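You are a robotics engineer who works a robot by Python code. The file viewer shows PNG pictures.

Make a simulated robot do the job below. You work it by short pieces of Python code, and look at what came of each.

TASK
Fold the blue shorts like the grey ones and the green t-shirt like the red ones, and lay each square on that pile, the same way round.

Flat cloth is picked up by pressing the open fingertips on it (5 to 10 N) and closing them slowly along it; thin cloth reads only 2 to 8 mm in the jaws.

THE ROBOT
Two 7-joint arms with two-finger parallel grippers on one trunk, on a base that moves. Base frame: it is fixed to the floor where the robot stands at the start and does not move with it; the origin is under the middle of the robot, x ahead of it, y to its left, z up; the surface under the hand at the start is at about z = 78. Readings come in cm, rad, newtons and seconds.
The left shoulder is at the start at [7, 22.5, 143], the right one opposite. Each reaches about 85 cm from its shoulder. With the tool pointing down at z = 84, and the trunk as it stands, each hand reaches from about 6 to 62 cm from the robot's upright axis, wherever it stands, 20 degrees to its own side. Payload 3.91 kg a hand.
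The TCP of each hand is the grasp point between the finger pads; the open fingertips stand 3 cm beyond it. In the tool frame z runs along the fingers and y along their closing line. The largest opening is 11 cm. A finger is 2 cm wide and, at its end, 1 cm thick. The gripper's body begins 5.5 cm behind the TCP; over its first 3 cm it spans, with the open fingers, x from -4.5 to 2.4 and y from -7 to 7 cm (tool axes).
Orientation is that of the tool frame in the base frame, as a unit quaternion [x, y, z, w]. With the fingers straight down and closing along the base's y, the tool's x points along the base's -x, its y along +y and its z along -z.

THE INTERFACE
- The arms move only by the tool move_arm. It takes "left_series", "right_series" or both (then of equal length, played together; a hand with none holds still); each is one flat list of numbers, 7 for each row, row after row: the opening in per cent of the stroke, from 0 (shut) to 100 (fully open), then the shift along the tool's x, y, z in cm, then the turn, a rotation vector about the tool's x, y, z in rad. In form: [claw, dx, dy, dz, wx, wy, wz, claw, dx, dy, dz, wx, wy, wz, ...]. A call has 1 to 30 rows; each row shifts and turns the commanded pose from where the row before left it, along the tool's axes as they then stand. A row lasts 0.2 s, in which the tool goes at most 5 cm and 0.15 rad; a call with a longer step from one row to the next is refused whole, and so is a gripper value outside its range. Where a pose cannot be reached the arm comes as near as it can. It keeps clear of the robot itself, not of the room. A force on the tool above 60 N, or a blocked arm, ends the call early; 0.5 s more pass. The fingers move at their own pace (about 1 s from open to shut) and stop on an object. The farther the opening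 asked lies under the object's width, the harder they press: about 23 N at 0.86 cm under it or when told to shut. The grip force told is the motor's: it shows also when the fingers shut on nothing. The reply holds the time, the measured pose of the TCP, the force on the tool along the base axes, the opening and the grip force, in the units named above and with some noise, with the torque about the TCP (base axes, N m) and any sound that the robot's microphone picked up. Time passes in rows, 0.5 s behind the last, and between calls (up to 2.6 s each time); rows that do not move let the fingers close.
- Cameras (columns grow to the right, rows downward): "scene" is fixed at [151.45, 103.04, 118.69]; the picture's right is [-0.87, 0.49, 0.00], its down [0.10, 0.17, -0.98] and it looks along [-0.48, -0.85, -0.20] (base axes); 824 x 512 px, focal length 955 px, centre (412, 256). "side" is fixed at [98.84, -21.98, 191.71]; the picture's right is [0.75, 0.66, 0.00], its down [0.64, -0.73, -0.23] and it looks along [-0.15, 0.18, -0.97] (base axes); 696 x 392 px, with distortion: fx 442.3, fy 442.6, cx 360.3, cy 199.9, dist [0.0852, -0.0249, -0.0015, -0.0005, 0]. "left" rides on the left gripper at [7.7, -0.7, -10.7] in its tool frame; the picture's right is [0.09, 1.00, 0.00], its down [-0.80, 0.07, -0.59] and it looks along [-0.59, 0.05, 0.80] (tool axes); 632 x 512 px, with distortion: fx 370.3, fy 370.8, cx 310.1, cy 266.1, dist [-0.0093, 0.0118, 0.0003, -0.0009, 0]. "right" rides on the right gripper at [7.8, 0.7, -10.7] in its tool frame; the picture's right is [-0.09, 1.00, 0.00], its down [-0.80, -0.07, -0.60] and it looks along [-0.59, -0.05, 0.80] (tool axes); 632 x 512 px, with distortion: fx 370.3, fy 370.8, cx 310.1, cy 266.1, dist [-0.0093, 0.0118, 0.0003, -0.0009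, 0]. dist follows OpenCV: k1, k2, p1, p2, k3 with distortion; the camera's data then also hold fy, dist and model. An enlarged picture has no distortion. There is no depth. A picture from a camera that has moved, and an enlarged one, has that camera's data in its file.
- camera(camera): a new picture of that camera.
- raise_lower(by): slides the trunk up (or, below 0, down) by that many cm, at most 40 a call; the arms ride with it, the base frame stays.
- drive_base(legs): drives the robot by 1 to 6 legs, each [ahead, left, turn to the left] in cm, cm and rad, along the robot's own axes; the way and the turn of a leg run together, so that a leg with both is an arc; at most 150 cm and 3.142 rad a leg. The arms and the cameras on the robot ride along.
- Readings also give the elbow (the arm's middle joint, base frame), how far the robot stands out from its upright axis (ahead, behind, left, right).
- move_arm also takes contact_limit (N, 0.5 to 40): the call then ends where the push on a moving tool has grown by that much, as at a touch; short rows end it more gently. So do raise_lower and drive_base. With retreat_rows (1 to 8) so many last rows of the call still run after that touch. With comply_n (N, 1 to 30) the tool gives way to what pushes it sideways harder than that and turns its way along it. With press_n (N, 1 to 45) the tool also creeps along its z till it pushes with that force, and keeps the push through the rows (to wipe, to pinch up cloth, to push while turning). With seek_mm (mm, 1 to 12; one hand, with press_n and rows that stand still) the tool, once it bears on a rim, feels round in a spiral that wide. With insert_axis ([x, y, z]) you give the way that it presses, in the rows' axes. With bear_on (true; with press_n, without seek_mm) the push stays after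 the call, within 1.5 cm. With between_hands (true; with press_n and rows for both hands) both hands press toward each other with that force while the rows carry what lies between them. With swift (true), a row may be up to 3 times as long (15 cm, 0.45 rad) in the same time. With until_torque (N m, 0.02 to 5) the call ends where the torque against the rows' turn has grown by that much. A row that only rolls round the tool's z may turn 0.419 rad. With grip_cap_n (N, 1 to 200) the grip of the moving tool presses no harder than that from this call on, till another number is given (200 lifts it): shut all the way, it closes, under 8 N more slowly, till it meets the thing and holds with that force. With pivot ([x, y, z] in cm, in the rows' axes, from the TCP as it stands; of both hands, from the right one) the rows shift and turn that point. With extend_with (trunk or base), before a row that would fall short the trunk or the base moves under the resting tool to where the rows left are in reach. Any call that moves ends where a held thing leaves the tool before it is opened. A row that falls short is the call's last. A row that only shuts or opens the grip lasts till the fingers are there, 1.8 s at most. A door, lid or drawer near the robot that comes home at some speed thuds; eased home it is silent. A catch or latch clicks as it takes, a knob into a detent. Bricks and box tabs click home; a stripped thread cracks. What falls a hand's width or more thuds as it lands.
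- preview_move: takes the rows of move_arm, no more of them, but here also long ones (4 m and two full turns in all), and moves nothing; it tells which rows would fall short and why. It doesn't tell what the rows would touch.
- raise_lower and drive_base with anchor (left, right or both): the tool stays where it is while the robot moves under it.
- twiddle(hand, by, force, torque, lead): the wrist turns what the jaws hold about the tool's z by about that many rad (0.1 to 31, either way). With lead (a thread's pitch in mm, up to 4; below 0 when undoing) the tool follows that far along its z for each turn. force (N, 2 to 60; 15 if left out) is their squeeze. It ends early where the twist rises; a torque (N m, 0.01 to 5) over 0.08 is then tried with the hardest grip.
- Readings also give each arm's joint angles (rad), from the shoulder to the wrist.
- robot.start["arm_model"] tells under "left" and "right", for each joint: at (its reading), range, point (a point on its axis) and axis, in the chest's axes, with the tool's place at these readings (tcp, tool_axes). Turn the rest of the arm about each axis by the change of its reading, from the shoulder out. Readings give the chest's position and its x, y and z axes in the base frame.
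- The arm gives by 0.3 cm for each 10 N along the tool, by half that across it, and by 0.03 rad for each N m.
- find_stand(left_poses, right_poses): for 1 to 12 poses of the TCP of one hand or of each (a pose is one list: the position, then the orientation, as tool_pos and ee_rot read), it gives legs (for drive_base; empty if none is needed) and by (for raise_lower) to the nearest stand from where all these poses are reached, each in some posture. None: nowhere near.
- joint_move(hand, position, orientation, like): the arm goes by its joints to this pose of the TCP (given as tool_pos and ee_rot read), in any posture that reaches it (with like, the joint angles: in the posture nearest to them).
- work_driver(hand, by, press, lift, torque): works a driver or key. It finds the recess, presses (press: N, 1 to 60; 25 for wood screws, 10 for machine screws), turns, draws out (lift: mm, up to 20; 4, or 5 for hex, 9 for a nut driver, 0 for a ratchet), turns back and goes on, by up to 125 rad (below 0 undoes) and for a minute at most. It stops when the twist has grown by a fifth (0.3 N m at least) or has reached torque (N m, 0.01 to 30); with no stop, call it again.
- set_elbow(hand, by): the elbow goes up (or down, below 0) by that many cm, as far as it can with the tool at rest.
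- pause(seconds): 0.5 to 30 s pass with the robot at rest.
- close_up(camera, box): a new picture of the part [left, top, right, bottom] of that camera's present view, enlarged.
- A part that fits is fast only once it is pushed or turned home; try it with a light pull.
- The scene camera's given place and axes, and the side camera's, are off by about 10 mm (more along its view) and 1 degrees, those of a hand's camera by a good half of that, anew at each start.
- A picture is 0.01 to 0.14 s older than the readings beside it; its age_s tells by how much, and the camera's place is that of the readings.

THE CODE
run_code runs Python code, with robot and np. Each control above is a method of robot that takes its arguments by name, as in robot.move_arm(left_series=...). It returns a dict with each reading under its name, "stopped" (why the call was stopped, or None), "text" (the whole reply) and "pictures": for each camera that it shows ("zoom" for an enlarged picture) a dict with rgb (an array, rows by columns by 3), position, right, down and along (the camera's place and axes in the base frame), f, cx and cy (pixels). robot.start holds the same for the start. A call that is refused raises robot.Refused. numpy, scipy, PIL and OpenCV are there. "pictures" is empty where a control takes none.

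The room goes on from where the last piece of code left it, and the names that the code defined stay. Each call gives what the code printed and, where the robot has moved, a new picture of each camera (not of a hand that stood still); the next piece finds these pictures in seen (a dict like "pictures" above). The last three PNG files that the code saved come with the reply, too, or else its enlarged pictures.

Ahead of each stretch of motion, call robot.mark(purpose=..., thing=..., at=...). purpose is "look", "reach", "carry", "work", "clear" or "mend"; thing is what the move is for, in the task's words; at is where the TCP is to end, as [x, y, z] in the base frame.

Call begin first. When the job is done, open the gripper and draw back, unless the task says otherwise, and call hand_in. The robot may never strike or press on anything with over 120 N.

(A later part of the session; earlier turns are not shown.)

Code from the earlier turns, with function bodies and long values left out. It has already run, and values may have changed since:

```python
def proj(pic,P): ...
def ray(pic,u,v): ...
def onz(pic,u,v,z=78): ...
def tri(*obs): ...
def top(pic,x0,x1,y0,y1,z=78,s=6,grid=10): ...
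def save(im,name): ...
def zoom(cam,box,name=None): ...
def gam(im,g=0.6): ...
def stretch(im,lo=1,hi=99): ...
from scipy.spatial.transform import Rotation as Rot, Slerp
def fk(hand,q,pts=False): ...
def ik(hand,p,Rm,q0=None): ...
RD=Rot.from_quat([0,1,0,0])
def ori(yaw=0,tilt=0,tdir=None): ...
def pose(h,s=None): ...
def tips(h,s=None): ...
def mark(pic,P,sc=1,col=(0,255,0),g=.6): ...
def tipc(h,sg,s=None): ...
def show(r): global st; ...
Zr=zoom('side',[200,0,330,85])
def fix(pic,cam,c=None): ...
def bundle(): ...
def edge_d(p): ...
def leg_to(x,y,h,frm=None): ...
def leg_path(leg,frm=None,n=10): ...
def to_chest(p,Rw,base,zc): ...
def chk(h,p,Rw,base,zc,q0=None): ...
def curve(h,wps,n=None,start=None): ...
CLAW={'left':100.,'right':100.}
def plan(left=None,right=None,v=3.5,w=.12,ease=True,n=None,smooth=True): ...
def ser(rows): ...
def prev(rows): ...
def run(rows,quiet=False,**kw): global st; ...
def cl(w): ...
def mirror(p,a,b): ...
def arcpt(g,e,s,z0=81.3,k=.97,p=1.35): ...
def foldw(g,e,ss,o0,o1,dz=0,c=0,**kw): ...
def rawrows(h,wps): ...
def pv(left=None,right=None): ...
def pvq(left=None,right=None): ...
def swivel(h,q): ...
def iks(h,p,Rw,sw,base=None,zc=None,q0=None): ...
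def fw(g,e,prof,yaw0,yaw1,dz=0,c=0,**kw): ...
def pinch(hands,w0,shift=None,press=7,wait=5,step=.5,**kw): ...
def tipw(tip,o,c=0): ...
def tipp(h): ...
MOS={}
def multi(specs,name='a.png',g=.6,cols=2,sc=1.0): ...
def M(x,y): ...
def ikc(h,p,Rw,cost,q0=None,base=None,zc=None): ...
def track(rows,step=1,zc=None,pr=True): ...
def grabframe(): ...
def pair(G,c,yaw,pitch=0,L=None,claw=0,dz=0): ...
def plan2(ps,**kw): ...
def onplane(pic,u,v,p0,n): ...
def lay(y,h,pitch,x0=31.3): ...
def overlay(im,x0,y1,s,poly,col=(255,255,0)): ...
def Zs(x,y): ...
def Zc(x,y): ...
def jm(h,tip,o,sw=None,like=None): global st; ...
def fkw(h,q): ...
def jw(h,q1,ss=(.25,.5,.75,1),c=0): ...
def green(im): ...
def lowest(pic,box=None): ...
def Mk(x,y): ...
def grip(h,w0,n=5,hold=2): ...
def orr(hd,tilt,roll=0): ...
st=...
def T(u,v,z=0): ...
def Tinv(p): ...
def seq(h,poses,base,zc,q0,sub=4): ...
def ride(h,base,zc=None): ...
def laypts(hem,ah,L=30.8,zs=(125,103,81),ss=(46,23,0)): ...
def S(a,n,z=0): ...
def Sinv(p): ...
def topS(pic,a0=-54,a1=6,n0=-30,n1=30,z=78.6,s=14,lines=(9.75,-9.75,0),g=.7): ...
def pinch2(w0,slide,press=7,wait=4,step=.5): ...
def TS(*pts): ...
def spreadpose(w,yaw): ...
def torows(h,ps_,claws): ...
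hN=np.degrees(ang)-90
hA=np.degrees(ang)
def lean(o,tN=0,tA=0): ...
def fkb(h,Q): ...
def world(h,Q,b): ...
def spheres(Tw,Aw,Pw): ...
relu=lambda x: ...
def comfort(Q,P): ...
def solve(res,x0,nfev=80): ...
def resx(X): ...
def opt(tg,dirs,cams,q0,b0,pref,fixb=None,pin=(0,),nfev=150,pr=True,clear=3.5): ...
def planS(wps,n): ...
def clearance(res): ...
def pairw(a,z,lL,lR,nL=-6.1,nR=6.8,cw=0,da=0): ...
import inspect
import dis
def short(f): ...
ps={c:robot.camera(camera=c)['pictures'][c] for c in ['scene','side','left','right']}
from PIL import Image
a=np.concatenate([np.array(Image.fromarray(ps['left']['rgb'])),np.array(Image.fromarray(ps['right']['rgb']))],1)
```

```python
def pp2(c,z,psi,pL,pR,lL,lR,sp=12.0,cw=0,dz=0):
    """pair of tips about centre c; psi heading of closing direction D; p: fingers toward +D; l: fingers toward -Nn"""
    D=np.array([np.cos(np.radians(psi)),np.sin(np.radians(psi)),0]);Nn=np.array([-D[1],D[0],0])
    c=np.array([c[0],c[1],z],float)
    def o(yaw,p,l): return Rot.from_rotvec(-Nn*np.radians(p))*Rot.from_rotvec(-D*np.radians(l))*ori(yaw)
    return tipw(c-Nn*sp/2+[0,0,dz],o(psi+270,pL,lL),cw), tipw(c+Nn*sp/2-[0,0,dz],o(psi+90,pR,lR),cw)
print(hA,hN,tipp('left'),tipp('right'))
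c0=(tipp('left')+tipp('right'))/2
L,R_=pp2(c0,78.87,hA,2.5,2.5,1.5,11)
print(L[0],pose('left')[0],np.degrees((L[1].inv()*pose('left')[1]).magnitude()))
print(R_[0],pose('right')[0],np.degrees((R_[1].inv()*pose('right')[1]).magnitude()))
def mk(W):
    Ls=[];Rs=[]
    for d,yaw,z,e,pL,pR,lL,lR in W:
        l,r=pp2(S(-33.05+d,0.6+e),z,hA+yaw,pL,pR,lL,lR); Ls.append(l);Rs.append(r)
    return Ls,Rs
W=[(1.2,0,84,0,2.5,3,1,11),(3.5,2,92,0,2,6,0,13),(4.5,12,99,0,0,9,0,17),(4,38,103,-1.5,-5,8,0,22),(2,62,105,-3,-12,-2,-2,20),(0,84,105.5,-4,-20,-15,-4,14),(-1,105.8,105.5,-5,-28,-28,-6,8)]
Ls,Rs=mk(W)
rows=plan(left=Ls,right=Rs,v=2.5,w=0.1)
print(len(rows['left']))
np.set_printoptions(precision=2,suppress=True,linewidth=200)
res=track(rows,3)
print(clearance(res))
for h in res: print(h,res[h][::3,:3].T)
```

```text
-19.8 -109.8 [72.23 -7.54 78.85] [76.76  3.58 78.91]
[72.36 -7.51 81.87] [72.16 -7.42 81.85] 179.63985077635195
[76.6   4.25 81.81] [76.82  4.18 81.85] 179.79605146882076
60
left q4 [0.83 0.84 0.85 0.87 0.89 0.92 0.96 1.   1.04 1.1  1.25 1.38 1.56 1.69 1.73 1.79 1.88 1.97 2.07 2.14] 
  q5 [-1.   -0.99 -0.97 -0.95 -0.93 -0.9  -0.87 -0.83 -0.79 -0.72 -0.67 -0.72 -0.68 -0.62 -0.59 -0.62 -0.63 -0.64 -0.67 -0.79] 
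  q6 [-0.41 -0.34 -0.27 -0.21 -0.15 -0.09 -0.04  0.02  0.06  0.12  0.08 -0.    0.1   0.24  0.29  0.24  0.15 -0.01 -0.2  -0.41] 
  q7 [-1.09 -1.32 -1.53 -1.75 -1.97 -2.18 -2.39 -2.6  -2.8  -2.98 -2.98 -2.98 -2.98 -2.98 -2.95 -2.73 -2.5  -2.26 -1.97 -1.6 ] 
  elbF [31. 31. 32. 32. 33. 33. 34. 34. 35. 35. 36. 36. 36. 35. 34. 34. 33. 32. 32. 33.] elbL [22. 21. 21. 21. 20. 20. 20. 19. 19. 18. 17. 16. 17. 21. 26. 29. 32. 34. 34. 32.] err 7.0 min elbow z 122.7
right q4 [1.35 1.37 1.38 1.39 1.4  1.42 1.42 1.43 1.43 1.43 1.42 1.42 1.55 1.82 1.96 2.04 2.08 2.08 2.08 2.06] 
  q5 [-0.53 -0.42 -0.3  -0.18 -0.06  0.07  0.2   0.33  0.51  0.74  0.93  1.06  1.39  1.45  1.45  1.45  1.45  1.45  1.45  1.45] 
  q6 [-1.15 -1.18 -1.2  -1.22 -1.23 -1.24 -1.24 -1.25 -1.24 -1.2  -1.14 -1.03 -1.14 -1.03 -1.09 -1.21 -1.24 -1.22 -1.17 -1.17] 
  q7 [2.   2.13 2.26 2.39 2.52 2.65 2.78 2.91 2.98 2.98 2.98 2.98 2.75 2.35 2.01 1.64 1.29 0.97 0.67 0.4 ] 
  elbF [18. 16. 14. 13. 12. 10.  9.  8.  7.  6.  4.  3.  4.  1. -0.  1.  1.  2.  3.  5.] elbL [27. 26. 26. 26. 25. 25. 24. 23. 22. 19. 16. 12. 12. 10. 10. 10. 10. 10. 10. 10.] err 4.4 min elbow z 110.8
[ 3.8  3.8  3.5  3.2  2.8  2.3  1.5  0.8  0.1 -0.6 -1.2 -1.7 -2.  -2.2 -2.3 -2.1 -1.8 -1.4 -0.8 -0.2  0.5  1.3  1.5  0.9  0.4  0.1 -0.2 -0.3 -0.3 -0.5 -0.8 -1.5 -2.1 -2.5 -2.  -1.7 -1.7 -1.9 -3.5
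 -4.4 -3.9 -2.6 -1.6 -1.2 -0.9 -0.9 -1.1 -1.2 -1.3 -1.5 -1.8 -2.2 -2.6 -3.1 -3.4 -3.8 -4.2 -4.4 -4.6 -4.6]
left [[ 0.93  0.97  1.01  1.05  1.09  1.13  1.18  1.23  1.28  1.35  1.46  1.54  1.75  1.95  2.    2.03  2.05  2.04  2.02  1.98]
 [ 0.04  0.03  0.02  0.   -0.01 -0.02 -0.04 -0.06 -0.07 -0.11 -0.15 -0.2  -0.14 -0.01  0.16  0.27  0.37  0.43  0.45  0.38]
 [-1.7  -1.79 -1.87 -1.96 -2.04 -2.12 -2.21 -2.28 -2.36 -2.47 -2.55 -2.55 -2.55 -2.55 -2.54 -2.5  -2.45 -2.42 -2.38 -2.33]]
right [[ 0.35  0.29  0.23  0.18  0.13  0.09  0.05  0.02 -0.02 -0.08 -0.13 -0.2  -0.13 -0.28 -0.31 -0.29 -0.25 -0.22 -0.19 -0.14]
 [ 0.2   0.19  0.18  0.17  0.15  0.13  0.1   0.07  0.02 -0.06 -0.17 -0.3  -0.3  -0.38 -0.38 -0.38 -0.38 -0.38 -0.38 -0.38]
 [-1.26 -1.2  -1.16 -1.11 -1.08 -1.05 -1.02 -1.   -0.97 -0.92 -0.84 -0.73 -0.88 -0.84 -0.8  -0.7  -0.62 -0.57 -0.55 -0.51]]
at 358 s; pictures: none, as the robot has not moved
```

```python
def pp2(c,z,psi,pL,pR,lL,lR,sp=12.0,cw=0,dz=0):
    D=np.array([np.cos(np.radians(psi)),np.sin(np.radians(psi)),0]);Nn=np.array([-D[1],D[0],0])
    c=np.array([c[0],c[1],z],float)
    def o(yaw,p,l): return Rot.from_rotvec(-Nn*np.radians(p))*Rot.from_rotvec(-D*np.radians(l))*ori(yaw)
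    return tipw(c-Nn*sp/2+[0,0,dz],o(psi+90,pL,lL),cw), tipw(c+Nn*sp/2-[0,0,dz],o(psi-90,pR,lR),cw)
L,R_=pp2(c0,78.87,hA,2.5,2.5,1.5,11)
print(L[0],pose('left')[0],np.degrees((L[1].inv()*pose('left')[1]).magnitude()))
print(R_[0],pose('right')[0],np.degrees((R_[1].inv()*pose('right')[1]).magnitude()))
print(Sinv(tipp('left')),Sinv(tipp('right')))
Ls,Rs=mk(W)
rows=plan(left=Ls,right=Rs,v=2.5,w=0.1)
print(len(rows['left']))
res=track(rows,2)
print(clearance(res))
for h in res: print(h,res[h][::2,:3].T)
```

```text
[72.36 -7.51 81.87] [72.16 -7.42 81.85] 0.6361848387553003
[76.6   4.25 81.81] [76.82  4.18 81.85] 0.4048134569914767
[-33.31  -5.36] [-32.82   6.64]
29
left q4 [0.89 1.07 1.21 1.34 1.48 1.55 1.6  1.66 1.73 1.8  1.88 1.96 2.03 2.07 2.09] 
  q5 [-1.04 -1.17 -1.29 -1.41 -1.45 -1.45 -1.45 -1.44 -1.42 -1.4  -1.36 -1.34 -1.35 -1.4  -1.45] 
  q6 [-0.43 -0.46 -0.45 -0.42 -0.3  -0.25 -0.24 -0.24 -0.27 -0.3  -0.38 -0.48 -0.6  -0.74 -0.82] 
  q7 [-1.02 -0.92 -0.83 -0.72 -0.52 -0.35 -0.18 -0.    0.18  0.36  0.54  0.73  0.95  1.2   1.44] 
  elbF [31. 32. 33. 33. 34. 33. 33. 32. 31. 30. 30. 29. 29. 30. 31.] elbL [23. 25. 28. 30. 32. 34. 36. 37. 38. 39. 40. 41. 41. 39. 38.] err 0.0 min elbow z 123.0
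right q4 [1.39 1.51 1.62 1.75 1.89 1.97 2.02 2.05 2.08 2.1  2.09 2.09 2.08 2.08 2.07] 
  q5 [-0.58 -0.71 -0.79 -0.87 -0.97 -1.07 -1.18 -1.26 -1.16 -0.99 -1.03 -1.08 -1.15 -1.23 -1.28] 
  q6 [-1.18 -1.31 -1.42 -1.52 -1.61 -1.62 -1.63 -1.68 -1.75 -1.78 -1.8  -1.81 -1.77 -1.67 -1.58] 
  q7 [ 1.99  1.99  1.97  1.9   1.75  1.55  1.26  0.91  0.52  0.15 -0.01 -0.15 -0.24 -0.3  -0.3 ] 
  elbF [18. 16. 15. 12. 10.  7.  5.  3.  3.  3.  4.  5.  6.  7.  8.] elbL [27. 26. 25. 24. 22. 21. 18. 13. 11. 11. 11. 12. 13. 15. 18.] err 0.0 min elbow z 110.8
[3.8 3.9 4.  4.1 4.3 4.5 4.7 4.9 5.2 5.5 5.6 5.8 6.  6.2 6.3 6.3 6.3 6.3 6.3 6.3 6.1 5.9 5.7 5.5 5.3 5.1 4.9 4.8 4.7]
left [[ 0.94  1.    1.06  1.11  1.24  1.28  1.29  1.28  1.26  1.24  1.21  1.18  1.16  1.15  1.19]
 [ 0.07  0.16  0.25  0.32  0.4   0.47  0.53  0.57  0.62  0.66  0.7   0.71  0.71  0.66  0.61]
 [-1.67 -1.62 -1.56 -1.5  -1.54 -1.53 -1.5  -1.46 -1.42 -1.39 -1.37 -1.37 -1.38 -1.41 -1.48]]
right [[ 0.35  0.29  0.23  0.15  0.05 -0.03 -0.13 -0.2  -0.21 -0.2  -0.16 -0.13 -0.09 -0.06 -0.02]
 [ 0.2   0.18  0.14  0.1   0.04 -0.02 -0.13 -0.3  -0.38 -0.38 -0.38 -0.36 -0.31 -0.23 -0.13]
 [-1.24 -1.1  -0.99 -0.88 -0.75 -0.63 -0.45 -0.28 -0.21 -0.19 -0.16 -0.14 -0.12 -0.12 -0.15]]
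at 358 s; pictures: none, as the robot has not moved
```

```python
import time
def trial(W,v=2.5,w=0.1,step=3):
    Ls,Rs=mk(W)
    rows=plan(left=Ls,right=Rs,v=v,w=w)
    res=track(rows,step,pr=False)
    c=clearance(res)
    print('N',len(rows['left']),'clear',c.min(),c[-1])
    for h in res:
        a=res[h]
        print(h,'err',a[:,7].max(),'\n q2',a[::step,1],'\n q4',a[::step,3],'\n q5',a[::step,4],'\n q6',a[::step,5],'\n q7',a[::step,6],'\n F',a[::step,9].round(),'L',a[::step,10].round())
    return rows,res
def fwdlat(p):
    b=st['robot x, y, heading'];d=np.array(p[:2])-b[:2];h=b[2]
    return d@[np.cos(h),np.sin(h)], d@[-np.sin(h),np.cos(h)]
W2=[(1.2,0,84,0,2.5,3,1,11),(3.5,2,92,0,2,6,0,13),(4,12,99,-1,0,9,0,17),(2,38,103,-5,-5,10,0,22),(-1,62,105,-9,-12,0,-2,20),(-3,84,105.5,-11,-20,-15,-4,14),(-4,105.8,105.5,-12,-28,-28,-6,8)]
print([np.round(fwdlat(S(-33.05+w[0],0.6+w[3])),1) for w in W2])
t0=time.time();rows,res=trial(W2);print(time.time()-t0)
```

```text
[array([39.9,  4.2]), array([40.3,  6.5]), array([41.4,  6.8]), array([44.9,  4.1]), array([48.3,  0.3]), array([49.9, -2. ]), array([50.6, -3.2])]
N 29 clear 3.8 4.7
left err 0.0 
 q2 [0.07 0.21 0.32 0.39 0.42 0.45 0.46 0.5  0.5  0.46] 
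 q4 [0.89 1.15 1.33 1.45 1.45 1.47 1.51 1.62 1.72 1.79] 
 q5 [-1.04 -1.24 -1.41 -1.45 -1.45 -1.43 -1.39 -1.35 -1.33 -1.38] 
 q6 [-0.43 -0.45 -0.42 -0.26 -0.23 -0.25 -0.3  -0.42 -0.58 -0.78] 
 q7 [-1.02 -0.87 -0.71 -0.45 -0.21  0.03  0.28  0.54  0.82  1.19] 
 F [31. 32. 33. 34. 34. 34. 33. 33. 32. 32.] L [23. 27. 30. 32. 33. 34. 34. 35. 35. 34.]
right err 0.0 
 q2 [ 0.2   0.17  0.09 -0.   -0.25 -0.38 -0.38 -0.33 -0.26 -0.17] 
 q4 [1.39 1.57 1.75 1.93 2.01 2.05 2.02 1.99 1.97 1.95] 
 q5 [-0.58 -0.75 -0.88 -1.04 -1.23 -0.84 -0.58 -0.68 -0.79 -0.9 ] 
 q6 [-1.18 -1.37 -1.53 -1.61 -1.63 -1.7  -1.78 -1.77 -1.7  -1.56] 
 q7 [ 1.99  1.98  1.89  1.62  1.09  0.23 -0.31 -0.48 -0.63 -0.76] 
 F [18. 15. 12.  8.  5.  4.  7.  9. 10. 11.] L [27. 26. 24. 21. 15. 11. 11. 13. 15. 17.]
1.3427116870880127
at 358 s; pictures: none, as the robot has not moved
```

```python
W3=[(1.2,0,84,0,2.5,5,1,13),(3.5,2,91,0,2,12,0,19),(4,12,97.5,-1,0,17,0,25),(2,38,100,-4,-5,16,2,30),(-1,62,101,-7,-10,4,2,30),(-3,84,101.3,-9,-20,-14,0,22),(-4,105.8,101.3,-10,-30,-30,-4,10)]
rows,res=trial(W3)
W4=[(1.2,0,84,0,2.5,5,1,13),(3.5,2,91,0,2,12,0,19),(4.5,12,97.5,-1,0,17,0,25),(5,38,100,-4,-5,16,2,30),(5,62,101,-7,-10,4,2,30),(5,84,101.3,-9,-20,-14,0,22),(4,105.8,101.3,-10,-30,-30,-4,10)]
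rows,res=trial(W4)
W5=[(1.2,0,84,0,2.5,5,1,13),(3.5,2,91,0,2,12,0,19),(3,12,97.5,-1,0,17,0,25),(-1,38,100,-4,-5,16,2,30),(-6,62,101,-7,-10,4,2,30),(-9,84,101.3,-9,-20,-14,0,22),(-10,105.8,101.3,-10,-30,-30,-4,10)]
rows,res=trial(W5)
print(short(chk))
```

```text
N 30 clear 3.9 4.7
left err 0.0 
 q2 [0.07 0.21 0.32 0.39 0.43 0.45 0.43 0.47 0.48 0.47] 
 q4 [0.89 1.14 1.33 1.42 1.46 1.5  1.53 1.62 1.71 1.78] 
 q5 [-1.04 -1.23 -1.4  -1.45 -1.44 -1.43 -1.42 -1.36 -1.33 -1.32] 
 q6 [-0.43 -0.45 -0.42 -0.33 -0.35 -0.4  -0.47 -0.58 -0.71 -0.91] 
 q7 [-1.02 -0.88 -0.71 -0.46 -0.22  0.04  0.3   0.52  0.76  1.03] 
 F [31. 32. 33. 33. 33. 33. 33. 32. 31. 30.] L [23. 27. 30. 32. 33. 34. 33. 34. 35. 34.]
right err 0.0 
 q2 [0.21 0.26 0.34 0.46 0.61 0.71 0.77 0.77 0.76 0.79] 
 q4 [1.4  1.63 1.85 2.02 2.07 2.06 2.   1.96 1.94 1.94] 
 q5 [-0.56 -0.6  -0.61 -0.74 -0.88 -0.98 -1.06 -1.12 -1.13 -1.02] 
 q6 [-1.17 -1.27 -1.3  -1.19 -0.92 -0.71 -0.57 -0.59 -0.64 -0.73] 
 q7 [1.99 2.02 2.03 1.96 1.83 1.64 1.41 1.2  0.97 0.68] 
 F [18. 17. 18. 18. 19. 20. 21. 22. 23. 24.] L [27. 28. 31. 34. 38. 41. 42. 42. 42. 42.]
N 30 clear 3.9 4.7
left err 0.0 
 q2 [0.07 0.21 0.32 0.41 0.49 0.54 0.58 0.66 0.71 0.72] 
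 q4 [0.89 1.14 1.33 1.43 1.48 1.52 1.56 1.67 1.77 1.87] 
 q5 [-1.04 -1.23 -1.4  -1.45 -1.43 -1.41 -1.39 -1.31 -1.24 -1.18] 
 q6 [-0.43 -0.45 -0.42 -0.33 -0.34 -0.38 -0.42 -0.51 -0.63 -0.82] 
 q7 [-1.02 -0.88 -0.71 -0.48 -0.26 -0.05  0.18  0.37  0.57  0.8 ] 
 F [31. 32. 33. 33. 32. 31. 31. 29. 28. 27.] L [23. 27. 30. 33. 35. 36. 37. 39. 41. 41.]
right err 0.0 
 q2 [0.21 0.26 0.34 0.43 0.52 0.56 0.56 0.53 0.5  0.52] 
 q4 [1.4  1.63 1.85 2.   2.02 1.97 1.88 1.82 1.77 1.78] 
 q5 [-0.56 -0.6  -0.61 -0.73 -0.89 -1.01 -1.1  -1.16 -1.17 -1.08] 
 q6 [-1.17 -1.27 -1.3  -1.2  -0.96 -0.79 -0.67 -0.69 -0.73 -0.8 ] 
 q7 [1.99 2.02 2.03 1.96 1.83 1.67 1.45 1.27 1.05 0.8 ] 
 F [18. 17. 18. 18. 19. 22. 24. 26. 28. 29.] L [27. 28. 31. 33. 36. 37. 37. 36. 35. 36.]
N 30 clear 3.9 4.7
left err 0.0 
 q2 [0.07 0.21 0.31 0.36 0.36 0.34 0.3  0.3  0.3  0.27] 
 q4 [0.89 1.14 1.32 1.42 1.44 1.46 1.46 1.54 1.62 1.67] 
 q5 [-1.04 -1.23 -1.4  -1.45 -1.44 -1.44 -1.43 -1.39 -1.37 -1.4 ] 
 q6 [-0.43 -0.45 -0.42 -0.33 -0.36 -0.42 -0.49 -0.61 -0.75 -0.94] 
 q7 [-1.02 -0.88 -0.71 -0.44 -0.17  0.11  0.38  0.62  0.87  1.17] 
 F [31. 32. 33. 34. 34. 34. 34. 33. 33. 32.] L [23. 27. 30. 31. 31. 31. 30. 30. 30. 29.]
right err 0.0 
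 q2 [0.21 0.26 0.34 0.51 0.71 0.86 0.94 0.96 0.97 0.99] 
 q4 [1.4  1.63 1.86 2.06 2.13 2.12 2.07 2.04 2.02 2.03] 
 q5 [-0.56 -0.6  -0.61 -0.74 -0.85 -0.93 -1.   -1.05 -1.06 -0.95] 
 q6 [-1.17 -1.27 -1.3  -1.17 -0.87 -0.63 -0.47 -0.49 -0.54 -0.64] 
 q7 [1.99 2.02 2.03 1.97 1.82 1.61 1.36 1.12 0.87 0.58] 
 F [18. 17. 18. 18. 18. 18. 18. 19. 19. 19.] L [27. 28. 31. 36. 41. 44. 46. 46. 46. 47.]
ik h <blist> to_chest p, Rw base, zc <call> <list_extend> <call_intrinsic_1> 'q0' q0 <bmap> <call_function_ex> <unpack_sequence> =q, e Rot from_euler 'z' base 2 <binary_subscr> <call> apply fk h, q True <call> 2 <binary_subscr> 3 <binary_subscr> <call> base 0 <binary_subscr> base 1 <binary_subscr> zc <blist> + =el round e 1 <call> q, el <btuple> <return_value>
at 358 s; pictures: none, as the robot has not moved
```

```python
W6=[(1.3,0,84,0,2.5,6,1,13),(3.6,1,91,0,2,13,0,18),(4.6,9,97.5,-0.7,0,18,0,23),(3.5,34,100.5,-3,-4,16,1,26),(1,60,101.3,-5.5,-10,4,1,25),(-1,84,101.5,-7.5,-19,-13,-1,18),(-2,105.8,101.5,-8.5,-28,-28,-6,8)]
rows,res=trial(W6)
print(fwdlat(S(-33.05-2,0.6-8.5)))
r=prev(rows)
```

```text
N 30 clear 3.9 4.7
left err 0.0 
 q2 [0.07 0.21 0.33 0.41 0.46 0.5  0.52 0.56 0.57 0.57] 
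 q4 [0.89 1.14 1.33 1.45 1.49 1.55 1.6  1.69 1.78 1.86] 
 q5 [-1.04 -1.23 -1.4  -1.45 -1.45 -1.43 -1.4  -1.35 -1.32 -1.29] 
 q6 [-0.43 -0.45 -0.41 -0.31 -0.31 -0.35 -0.42 -0.52 -0.65 -0.83] 
 q7 [-1.03 -0.89 -0.73 -0.51 -0.25  0.    0.26  0.49  0.74  1.  ] 
 F [31. 32. 33. 33. 33. 32. 32. 31. 30. 29.] L [23. 27. 30. 33. 34. 35. 36. 37. 37. 37.]
right err 0.0 
 q2 [0.21 0.27 0.32 0.37 0.42 0.48 0.52 0.54 0.55 0.61] 
 q4 [1.4  1.63 1.85 1.99 2.03 2.   1.95 1.91 1.88 1.9 ] 
 q5 [-0.56 -0.6  -0.62 -0.81 -1.13 -1.3  -1.39 -1.43 -1.42 -1.27] 
 q6 [-1.16 -1.26 -1.3  -1.25 -1.05 -0.89 -0.77 -0.78 -0.82 -0.89] 
 q7 [1.99 2.03 2.03 1.96 1.89 1.76 1.54 1.32 1.07 0.75] 
 F [18. 17. 17. 16. 17. 19. 21. 23. 24. 23.] L [27. 29. 30. 32. 33. 35. 36. 37. 37. 38.]
(np.float64(47.59318195359832), np.float64(-0.5421261047765242))
rows 30 | every row is in reach
at 358 s; pictures: scene, side
```

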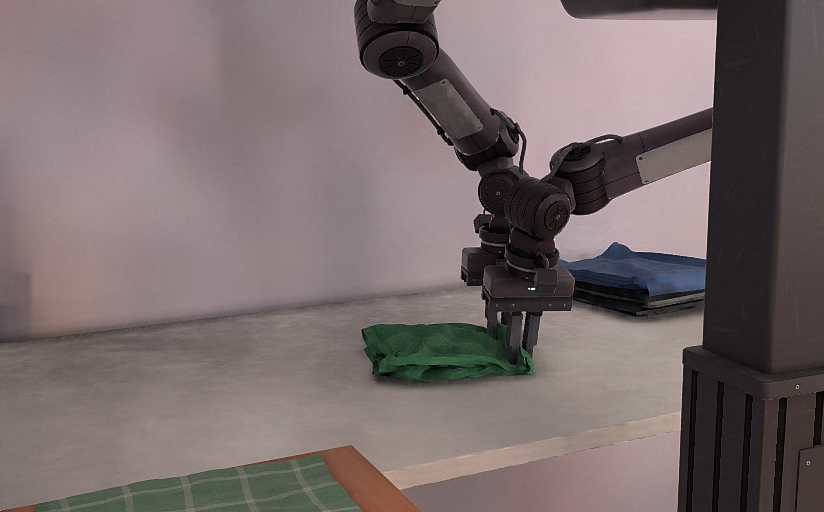

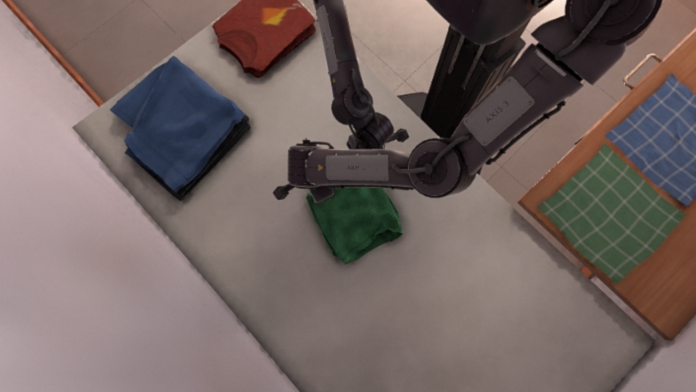

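```python
Ls,Rs=mk(W6)
robot.mark(purpose='carry',thing='green t-shirt',at=[float(x) for x in Ls[2][0]])
rows=plan(left=Ls[:3],right=Rs[:3],v=2.0,w=0.09)
r=run(rows)
print(tipp('left'),tipp('right'))
Z=zoom('scene',[300,200,620,400],'a.png')
```

```text
t 360.3 stopped None base [77.53, 37.61, -1.724] chest z 140.83
  left [ 77.61 -10.17 100.17] z [ 0.01  0.   -1.  ] y [-0.98  0.18 -0.01] F [ 0.2  2.9 -2.6] w 0.84 g 18.5 elb [103.7, -1.7, 134.1]
  right [79.15  2.94 99.8 ] z [ 0.2  -0.43 -0.88] y [ 0.93 -0.18  0.31] F [ 0.   1.  -1.4] w 0.74 g 21.4 elb [43.5, 25.4, 114.2]
  >> left joints allow a turn about the tool's z of: [2.793, -3.491] | right joints allow a turn about the tool's z of: [3.142, -5.585] | stops so far: 2
[ 77.65 -10.16  97.17] [79.76  1.64 97.17]
at 361 s; pictures: scene, right, left, side, a.png
```

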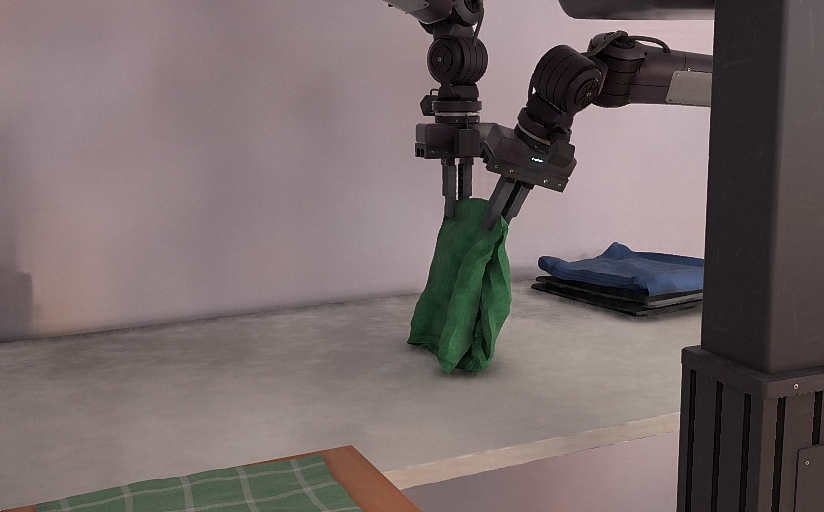

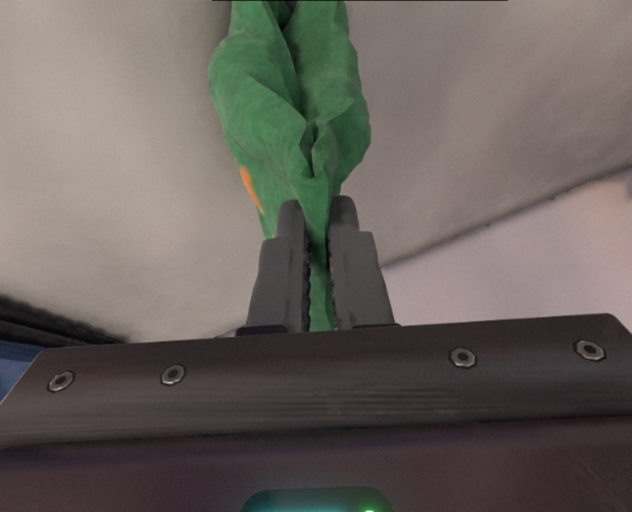

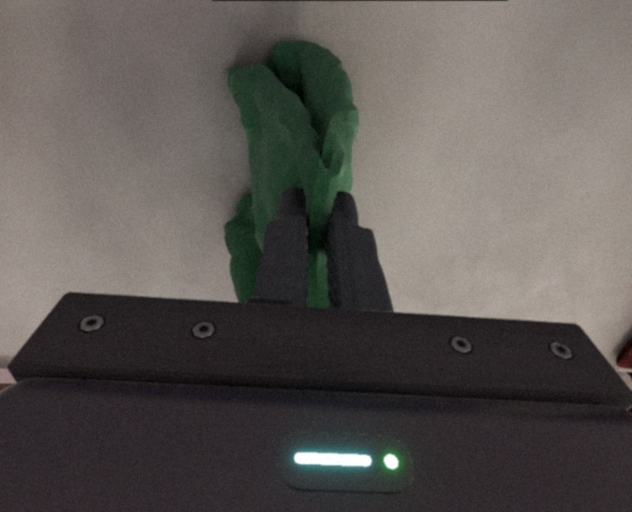

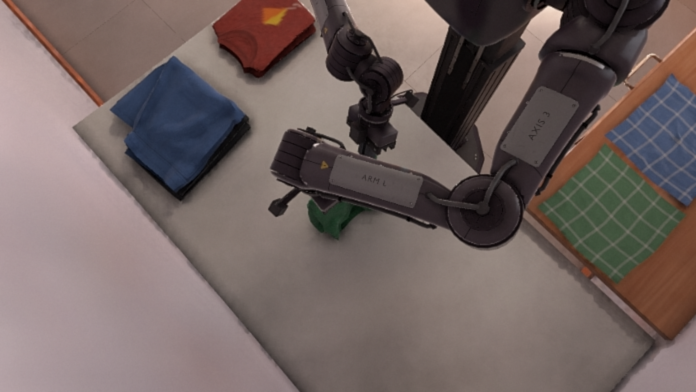

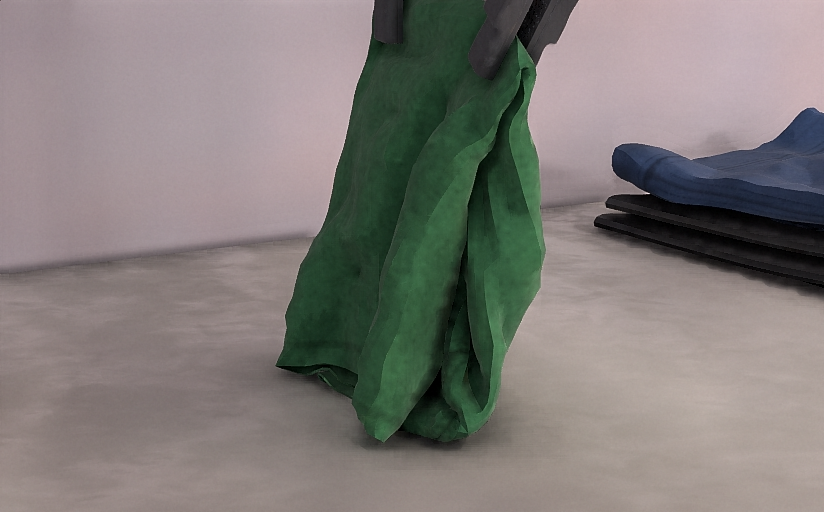

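```python
W7=[(4.2,22,100,-1.8,-2,18,0.5,25),(3.0,40,101.2,-3.4,-5,14,1,26),(1,62,101.6,-5.5,-10,3,1,25),(-1,84,101.8,-7.5,-19,-13,-1,18),(-2,105.8,101.8,-8.5,-28,-28,-6,8)]
rows,res=trial(W7,v=2.0,w=0.1)
r=prev(rows)
if 'every row' in r['text'] and clearance(res).min()>3:
    Ls,Rs=mk(W7)
    robot.mark(purpose='carry',thing='green t-shirt',at=[float(x) for x in Ls[-1][0]])
    r=run(rows)
    print(tipp('left'),tipp('right'))
    Z=zoom('scene',[300,160,620,360],'a.png')
```

```text
Traceback (most recent call last):
  File "code175", line 2, in <module>
    rows,res=trial(W7,v=2.0,w=0.1)
             ~~~~~^^^^^^^^^^^^^^^^
  File "code171", line 3, in trial
    Ls,Rs=mk(W)
          ~~^^^
  File "code169", line 15, in mk
    l,r=pp2(S(-33.05+d,0.6+e),z,hA+yaw,pL,pR,lL,lR); Ls.append(l);Rs.append(r)
            ~^^^^^^^^^^^^^^^^
  File "code110", line 2, in S
    def S(a,n,z=0): return C0+a*A+n*N+z*Z
                                      ~^~
TypeError: unsupported operand type(s) for *: 'int' and 'dict'
at 361 s; pictures: none, as the robot has not moved
```

```python
Z=np.array([0,0,1.0])
rows,res=trial(W7,v=2.0,w=0.1)
r=prev(rows)
if 'every row' in r['text'] and clearance(res).min()>3:
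    Ls,Rs=mk(W7)
    robot.mark(purpose='carry',thing='green t-shirt',at=[float(x) for x in Ls[-1][0]])
    r=run(rows)
    print(tipp('left'),tipp('right'))
    Zs=zoom('scene',[300,160,620,360],'a.png')
```

```text
N 21 clear 4.7 4.7
left err 0.0 
 q2 [0.39 0.46 0.5  0.53 0.56 0.58 0.58] 
 q4 [1.46 1.52 1.57 1.63 1.71 1.79 1.88] 
 q5 [-1.33 -1.35 -1.34 -1.32 -1.27 -1.24 -1.23] 
 q6 [-0.18 -0.19 -0.23 -0.31 -0.42 -0.56 -0.75] 
 q7 [-0.49 -0.23  0.03  0.3   0.54  0.8   1.07] 
 F [34. 34. 33. 33. 32. 31. 31.] L [32. 34. 35. 36. 37. 37. 37.]
right err 0.0 
 q2 [0.38 0.41 0.47 0.52 0.54 0.55 0.61] 
 q4 [1.98 2.04 2.01 1.96 1.92 1.89 1.91] 
 q5 [-0.75 -1.13 -1.3  -1.39 -1.43 -1.43 -1.29] 
 q6 [-1.26 -1.08 -0.89 -0.78 -0.77 -0.81 -0.89] 
 q7 [1.99 1.95 1.8  1.57 1.34 1.09 0.77] 
 F [17. 17. 19. 21. 23. 24. 24.] L [32. 33. 35. 36. 37. 37. 38.]
rows 21 | every row is in reach
t 365.3 stopped None base [77.53, 37.61, -1.724] chest z 140.78
  left [ 76.11  -8.43 104.46] z [-0.14 -0.46 -0.88] y [-0.06 -0.88  0.47] F [-1.1 -1.8 -2.3] w 0.78 g 16.6 elb [109.1, 0.3, 132.1]
  right [ 63.43  -7.51 104.41] z [ 0.11 -0.48 -0.87] y [ 0.06  0.88 -0.47] F [1. 2. 0.] w 0.71 g 20.7 elb [33.3, 17.7, 126.9]
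  >> left joints allow a turn about the tool's z of: [4.887, -2.094] | right joints allow a turn about the tool's z of: [5.236, -4.363] | stops so far: 2
[ 75.68  -9.8  101.83] [ 63.76  -8.94 101.8 ]
at 366 s; pictures: scene, right, left, side, a.png
```

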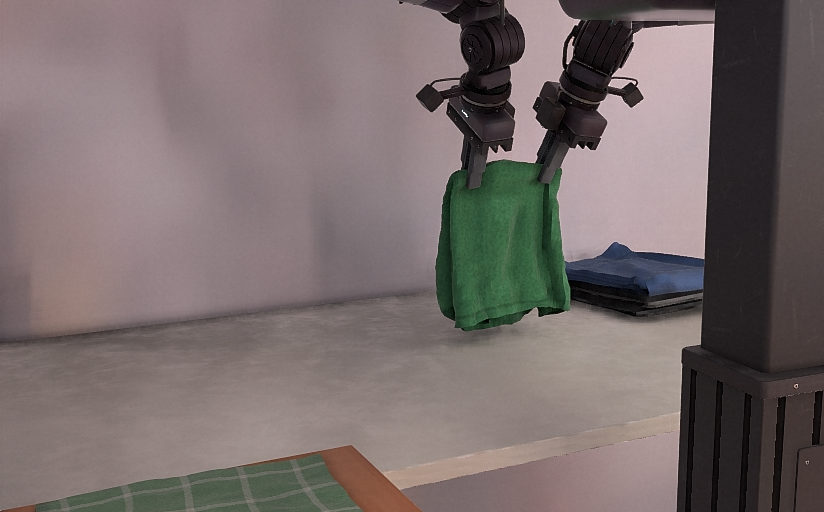

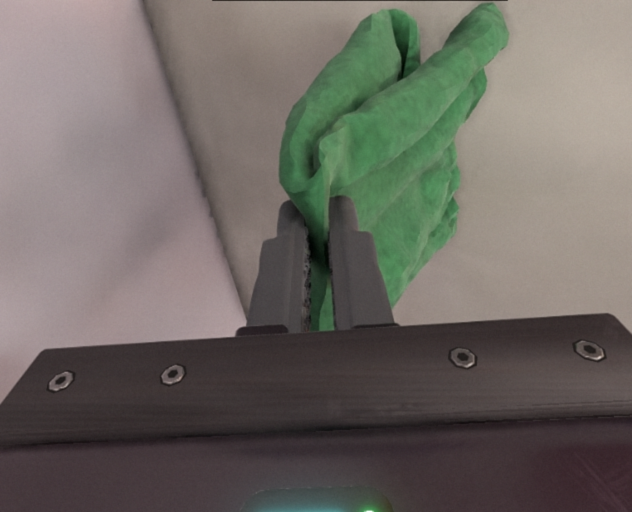

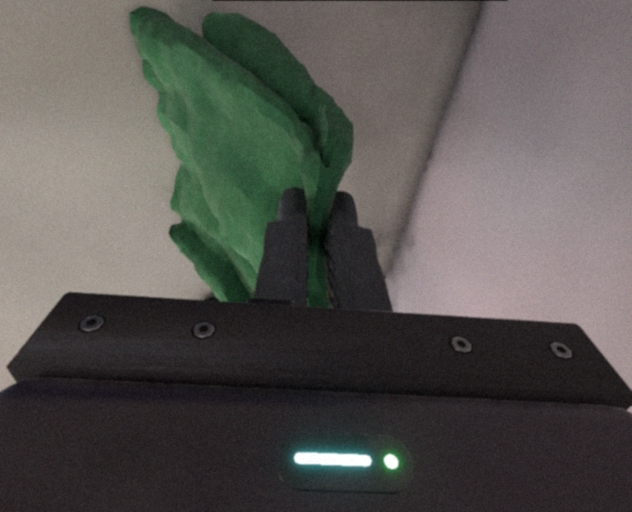

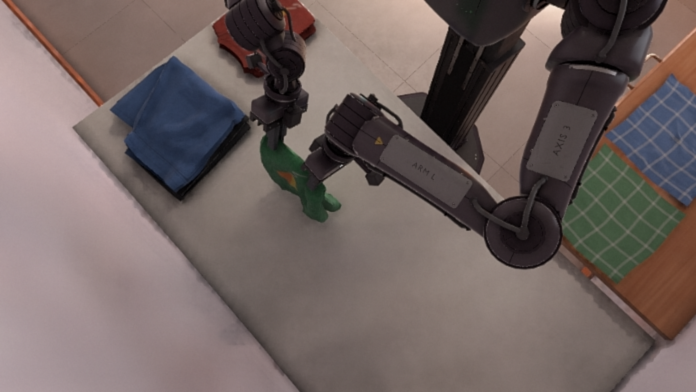

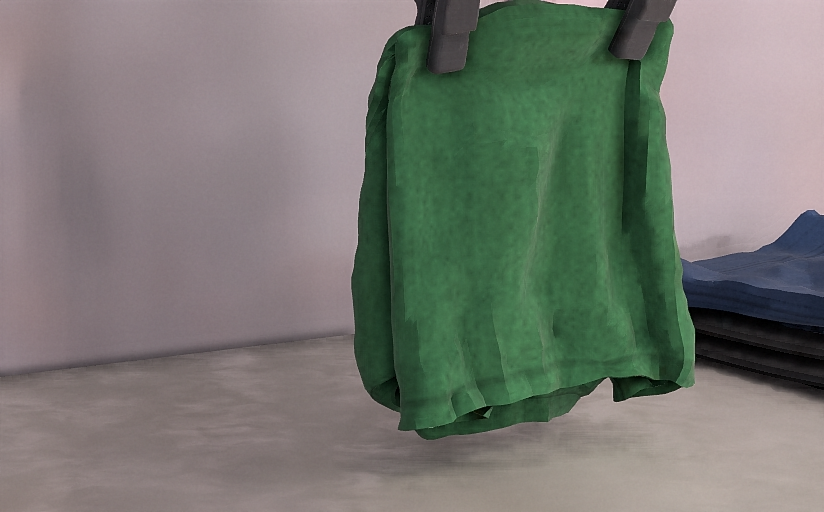

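```python
print(short(multi));print(short(M));print(short(tri));print(short(fix));print(short(zoom))
```

```text
<blist> =ims <blist> =ps int 400 sc * <call> =H specs <get_iter> <for_iter> <unpack_sequence> =c, b b <if_none> zoom c, b <call> <jump_forward> robot camera c ('camera',) <call_kw> 'pictures' <binary_subscr> c <binary_subscr> =p ps append fix p, c <call> <call> gam p 'rgb' <binary_subscr> g <call> =im, ims append cv2 resize im int im shape 1 <binary_subscr> H * im shape 0 <binary_subscr> / <call> H <btuple> cv2 INTER_AREA ('interpolation',) <call_kw> <call> <jump_backward> <end_for> max <code object <genexpr> at 0x7f5cad8ed680, file "code31", line 8> <make_function> ims <get_iter> <call> <call> =W, ims <get_iter> i <swap> <blist> <swap> <get_iter> <for_iter> =i np pad i (0, 0) 0 W, i shape 1 <binary_subscr> - <btuple> (0, 0) <btuple> <call> <list_append> <jump_backward> <end_for> =ims =i len ims <call> cols % <to_bool> <if_false> ims append ims 0 <binary_subscr> 0 * <call> len ims <call> cols % <to_bool> <if_false> <jump_backward> save np vstack range 0 len ims <call> cols <call> <get_iter> i <swap> <blist> <swap> <get_iter> <for_iter> =i np hstack ims, i i, cols + <binary_slice> <call> <list_append> <jump_backward> <end_for> <swap> =i <call> name <call> MOS update ps, H W, cols ('ps', 'H', 'W', 'cols') <call_kw> ps <return_value> <swap> <swap> =i <reraise> <swap> <swap> =i <reraise>
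int y MOS 'H' <binary_subscr> // <call> MOS 'cols' <binary_subscr> * int x MOS 'W' <binary_subscr> // <call> + =i MOS 'ps' <binary_subscr> i <binary_subscr> =p, p 'rgb' <binary_subscr> shape 0 <binary_subscr> MOS 'H' <binary_subscr> / =k p, x MOS 'W' <binary_subscr> % 0.5 + k * 0.5 - y MOS 'H' <binary_subscr> % 0.5 + k * 0.5 - <btuple> <return_value>
np zeros (3, 3) <call> =A np zeros 3 <call> =b <blist> =rs obs <get_iter> <for_iter> <unpack_sequence> =pic, u =v ray pic, u v <call> <unpack_sequence> =o, d np eye 3 <call> np outer d, d <call> - =M, A M += =A, b M, o @ += =b, rs append o, M <btuple> <call> <jump_backward> <end_for> np linalg solve A, b <call> =p p, rs <get_iter> o M <swap> <blist> <swap> <get_iter> <for_iter> <unpack_sequence> =o, M np linalg norm M, p o - @ <call> <list_append> <jump_backward> <end_for> <swap> =M =o <btuple> <return_value> <swap> <swap> =M =o <reraise>
c <if_not_none> CORR cam <binary_subscr> <jump_forward> c =c np array pic 'right' <binary_subscr> pic 'down' <binary_subscr> pic 'along' <binary_subscr> <blist> <call> T =M np linalg svd M <call> <unpack_sequence> =U, _ =Vt, U Vt @ =M M Rot from_rotvec np radians c 3 None <binary_slice> <call> <call> as_matrix <call> @ =M2 dict pic <call> =q np array pic 'position' <binary_subscr> <call> M, c None 3 <binary_slice> @ + q 'position' = M2 T <unpack_sequence> q 'right' = q 'down' = q 'along' = q <return_value>
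robot close_up cam, box ('camera', 'box') <call_kw> =r, r 'pictures' <binary_subscr> 'zoom' <binary_subscr> =p name <to_bool> <if_false> save p 'rgb' <binary_subscr> name <call> p <return_value>
at 366 s; pictures: none, as the robot has not moved
```

```python
P=multi([('scene',[380,140,640,350]),('side',[220,110,380,240]),('left',[60,0,460,324]),('right',[200,0,600,324])],'a.png',g=0.7,cols=2,sc=1.5)
print(MOS['W'],MOS['H'])
```

```text
1070 600
at 367 s; pictures: none, as the robot has not moved
```

View /workdir/runs/start0/a.png

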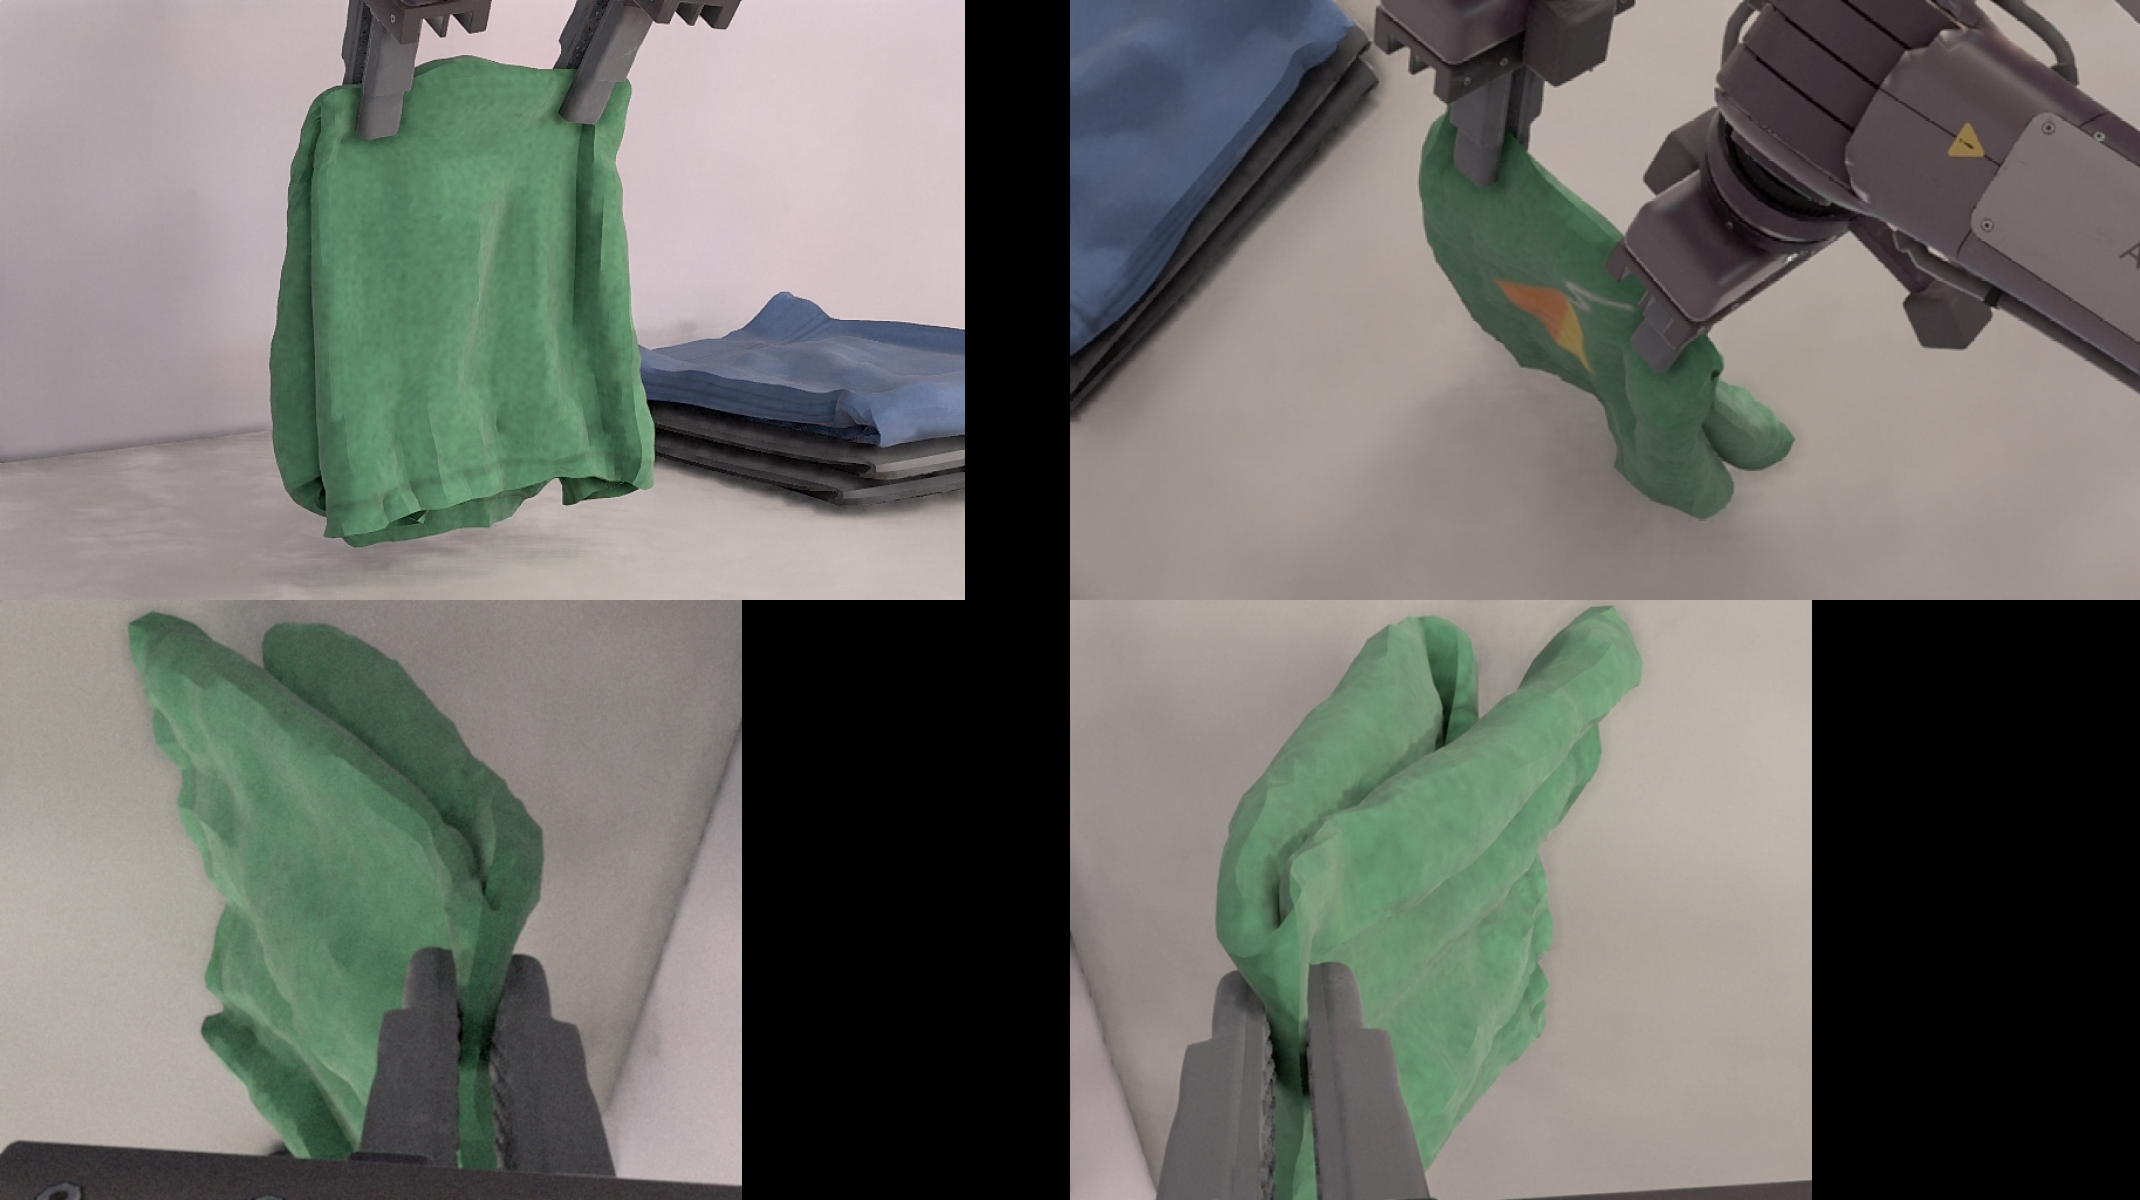

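```python
cc=(tipp('left')+tipp('right'))/2
D=np.array([np.cos(np.radians(86)),np.sin(np.radians(86)),0]);X_=np.array([D[1],-D[0],0])
def rel(p): d=p-cc; return np.round([d@X_,d@D,d[2]],1)
def T3(*pts):
    p,e=tri(*[M(*x) for x in pts]); print(np.round(p,1),rel(p),np.round(e,2)); return p
print('hem left');T3((328,536),(1793,438),(130,626))
print('hem right');T3((651,487),(203,1025),(1640,675))
print('shoulder left');T3((285,490),(1705,515),(310,624))
print('fold corner L');T3((315,100),(1715,372),(487,905))
print('fold corner R');T3((630,85),(1300,850))
print('neck L');T3((348,545),(1617,467))
print('tip L outer');T3((1660,368),(525,956))
print('tip R outer');T3((1480,183),(1238,972))
print(rel(tipp('left')),rel(tipp('right')))
```

```text
hem left
[79.5 -6.4 81.8] [  9.6   3.6 -20. ] [0.69 0.49 0.25]
hem right
[62.  -4.4 82.4] [ -8.    4.4 -19.5] [0.44 0.08 0.41]
shoulder left
[ 78.8 -12.7  82.6] [  9.3  -2.7 -19.2] [0.06 0.37 0.34]
fold corner L
[ 78.6  -9.4 103.1] [8.8 0.6 1.3] [0.43 0.4  0.17]
fold corner R
[ 60.1  -8.  102.6] [-9.7  0.7  0.8] [0.37 0.37]
neck L
[ 73.  -14.1  78.7] [  3.6  -4.5 -23.1] [0.92 0.92]
tip L outer
[ 76.1 -10.8 102.1] [ 6.5 -1.   0.3] [0.25 0.25]
tip R outer
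[ 63.3  -9.9 101.7] [-6.4 -1.  -0.1] [0.33 0.33]
[ 6. -0.  0.] [-6.  0. -0.]
at 367 s; pictures: none, as the robot has not moved
```

```python
Zs=fix(zoom('side',[60,0,340,200]),'side')
a=gam(top(Zs,10,56,-20,36,z=81.5,s=14,grid=5),0.7)
b=gam(top(fix(Zr,'side'),10,56,-20,36,z=81.5,s=14,grid=5),0.7)
save(np.hstack([a,b]),'a.png')
print(short(top))
```

```text
x0 np arange int x1, x0 - s * <call> <call> 0.5 + s / + =xs, y1 np arange int y1, y0 - s * <call> <call> 0.5 + s / - =ys np meshgrid xs, ys <call> <unpack_sequence> =X, Y proj pic np stack X ravel <call> Y ravel <call> np full X size z <call> <blist> 1 <call> <call> =uv np nan_to_num uv -100 ('nan',) <call_kw> astype np float32 <call> reshape X shape (2,) + <call> =uv cv2 remap np ascontiguousarray pic 'rgb' <binary_subscr> <call> uv (Ellipsis, 0) <binary_subscr> uv (Ellipsis, 1) <binary_subscr> cv2 INTER_CUBIC <call> =im grid <to_bool> <extended_arg> <if_false> im copy <call> =ov range int np ceil x0, grid / <call> grid * <call> int x1 <call> 1 + grid <call> <get_iter> <for_iter> =x int x, x0 - s * <call> =c cv2 line ov c 0 <btuple> c im shape 0 <binary_subscr> <btuple> (255, 255, 0) 1 <call> <jump_backward> <end_for> range int np ceil y0, grid / <call> grid * <call> int y1 <call> 1 + grid <call> <get_iter> <for_iter> =y int y1 y - s * <call> =r cv2 line ov 0 r <btuple> im shape 1 <binary_subscr> r <btuple> (255, 255, 0) 1 <call> <jump_backward> <end_for> cv2 addWeighted ov 0.25 im 0.75 0 <call> =im range int np ceil x0, grid / <call> grid * <call> int x1 <call> 1 + grid <call> <get_iter> <for_iter> =x cv2 putText im str x <call> int x, x0 - s * <call> 2 + 12 <btuple> 0 0.4 (255, 255, 255) 1 <call> <jump_backward> <end_for> range int np ceil y0, grid / <call> grid * <call> int y1 <call> 1 + grid <call> <get_iter>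 <for_iter> =y cv2 putText im str y <call> 2 int y1 y - s * <call> 2 - <btuple> 0 0.4 (255, 255, 255) 1 <call> <jump_backward> <end_for> im <return_value>
at 367 s; pictures: a.png
```

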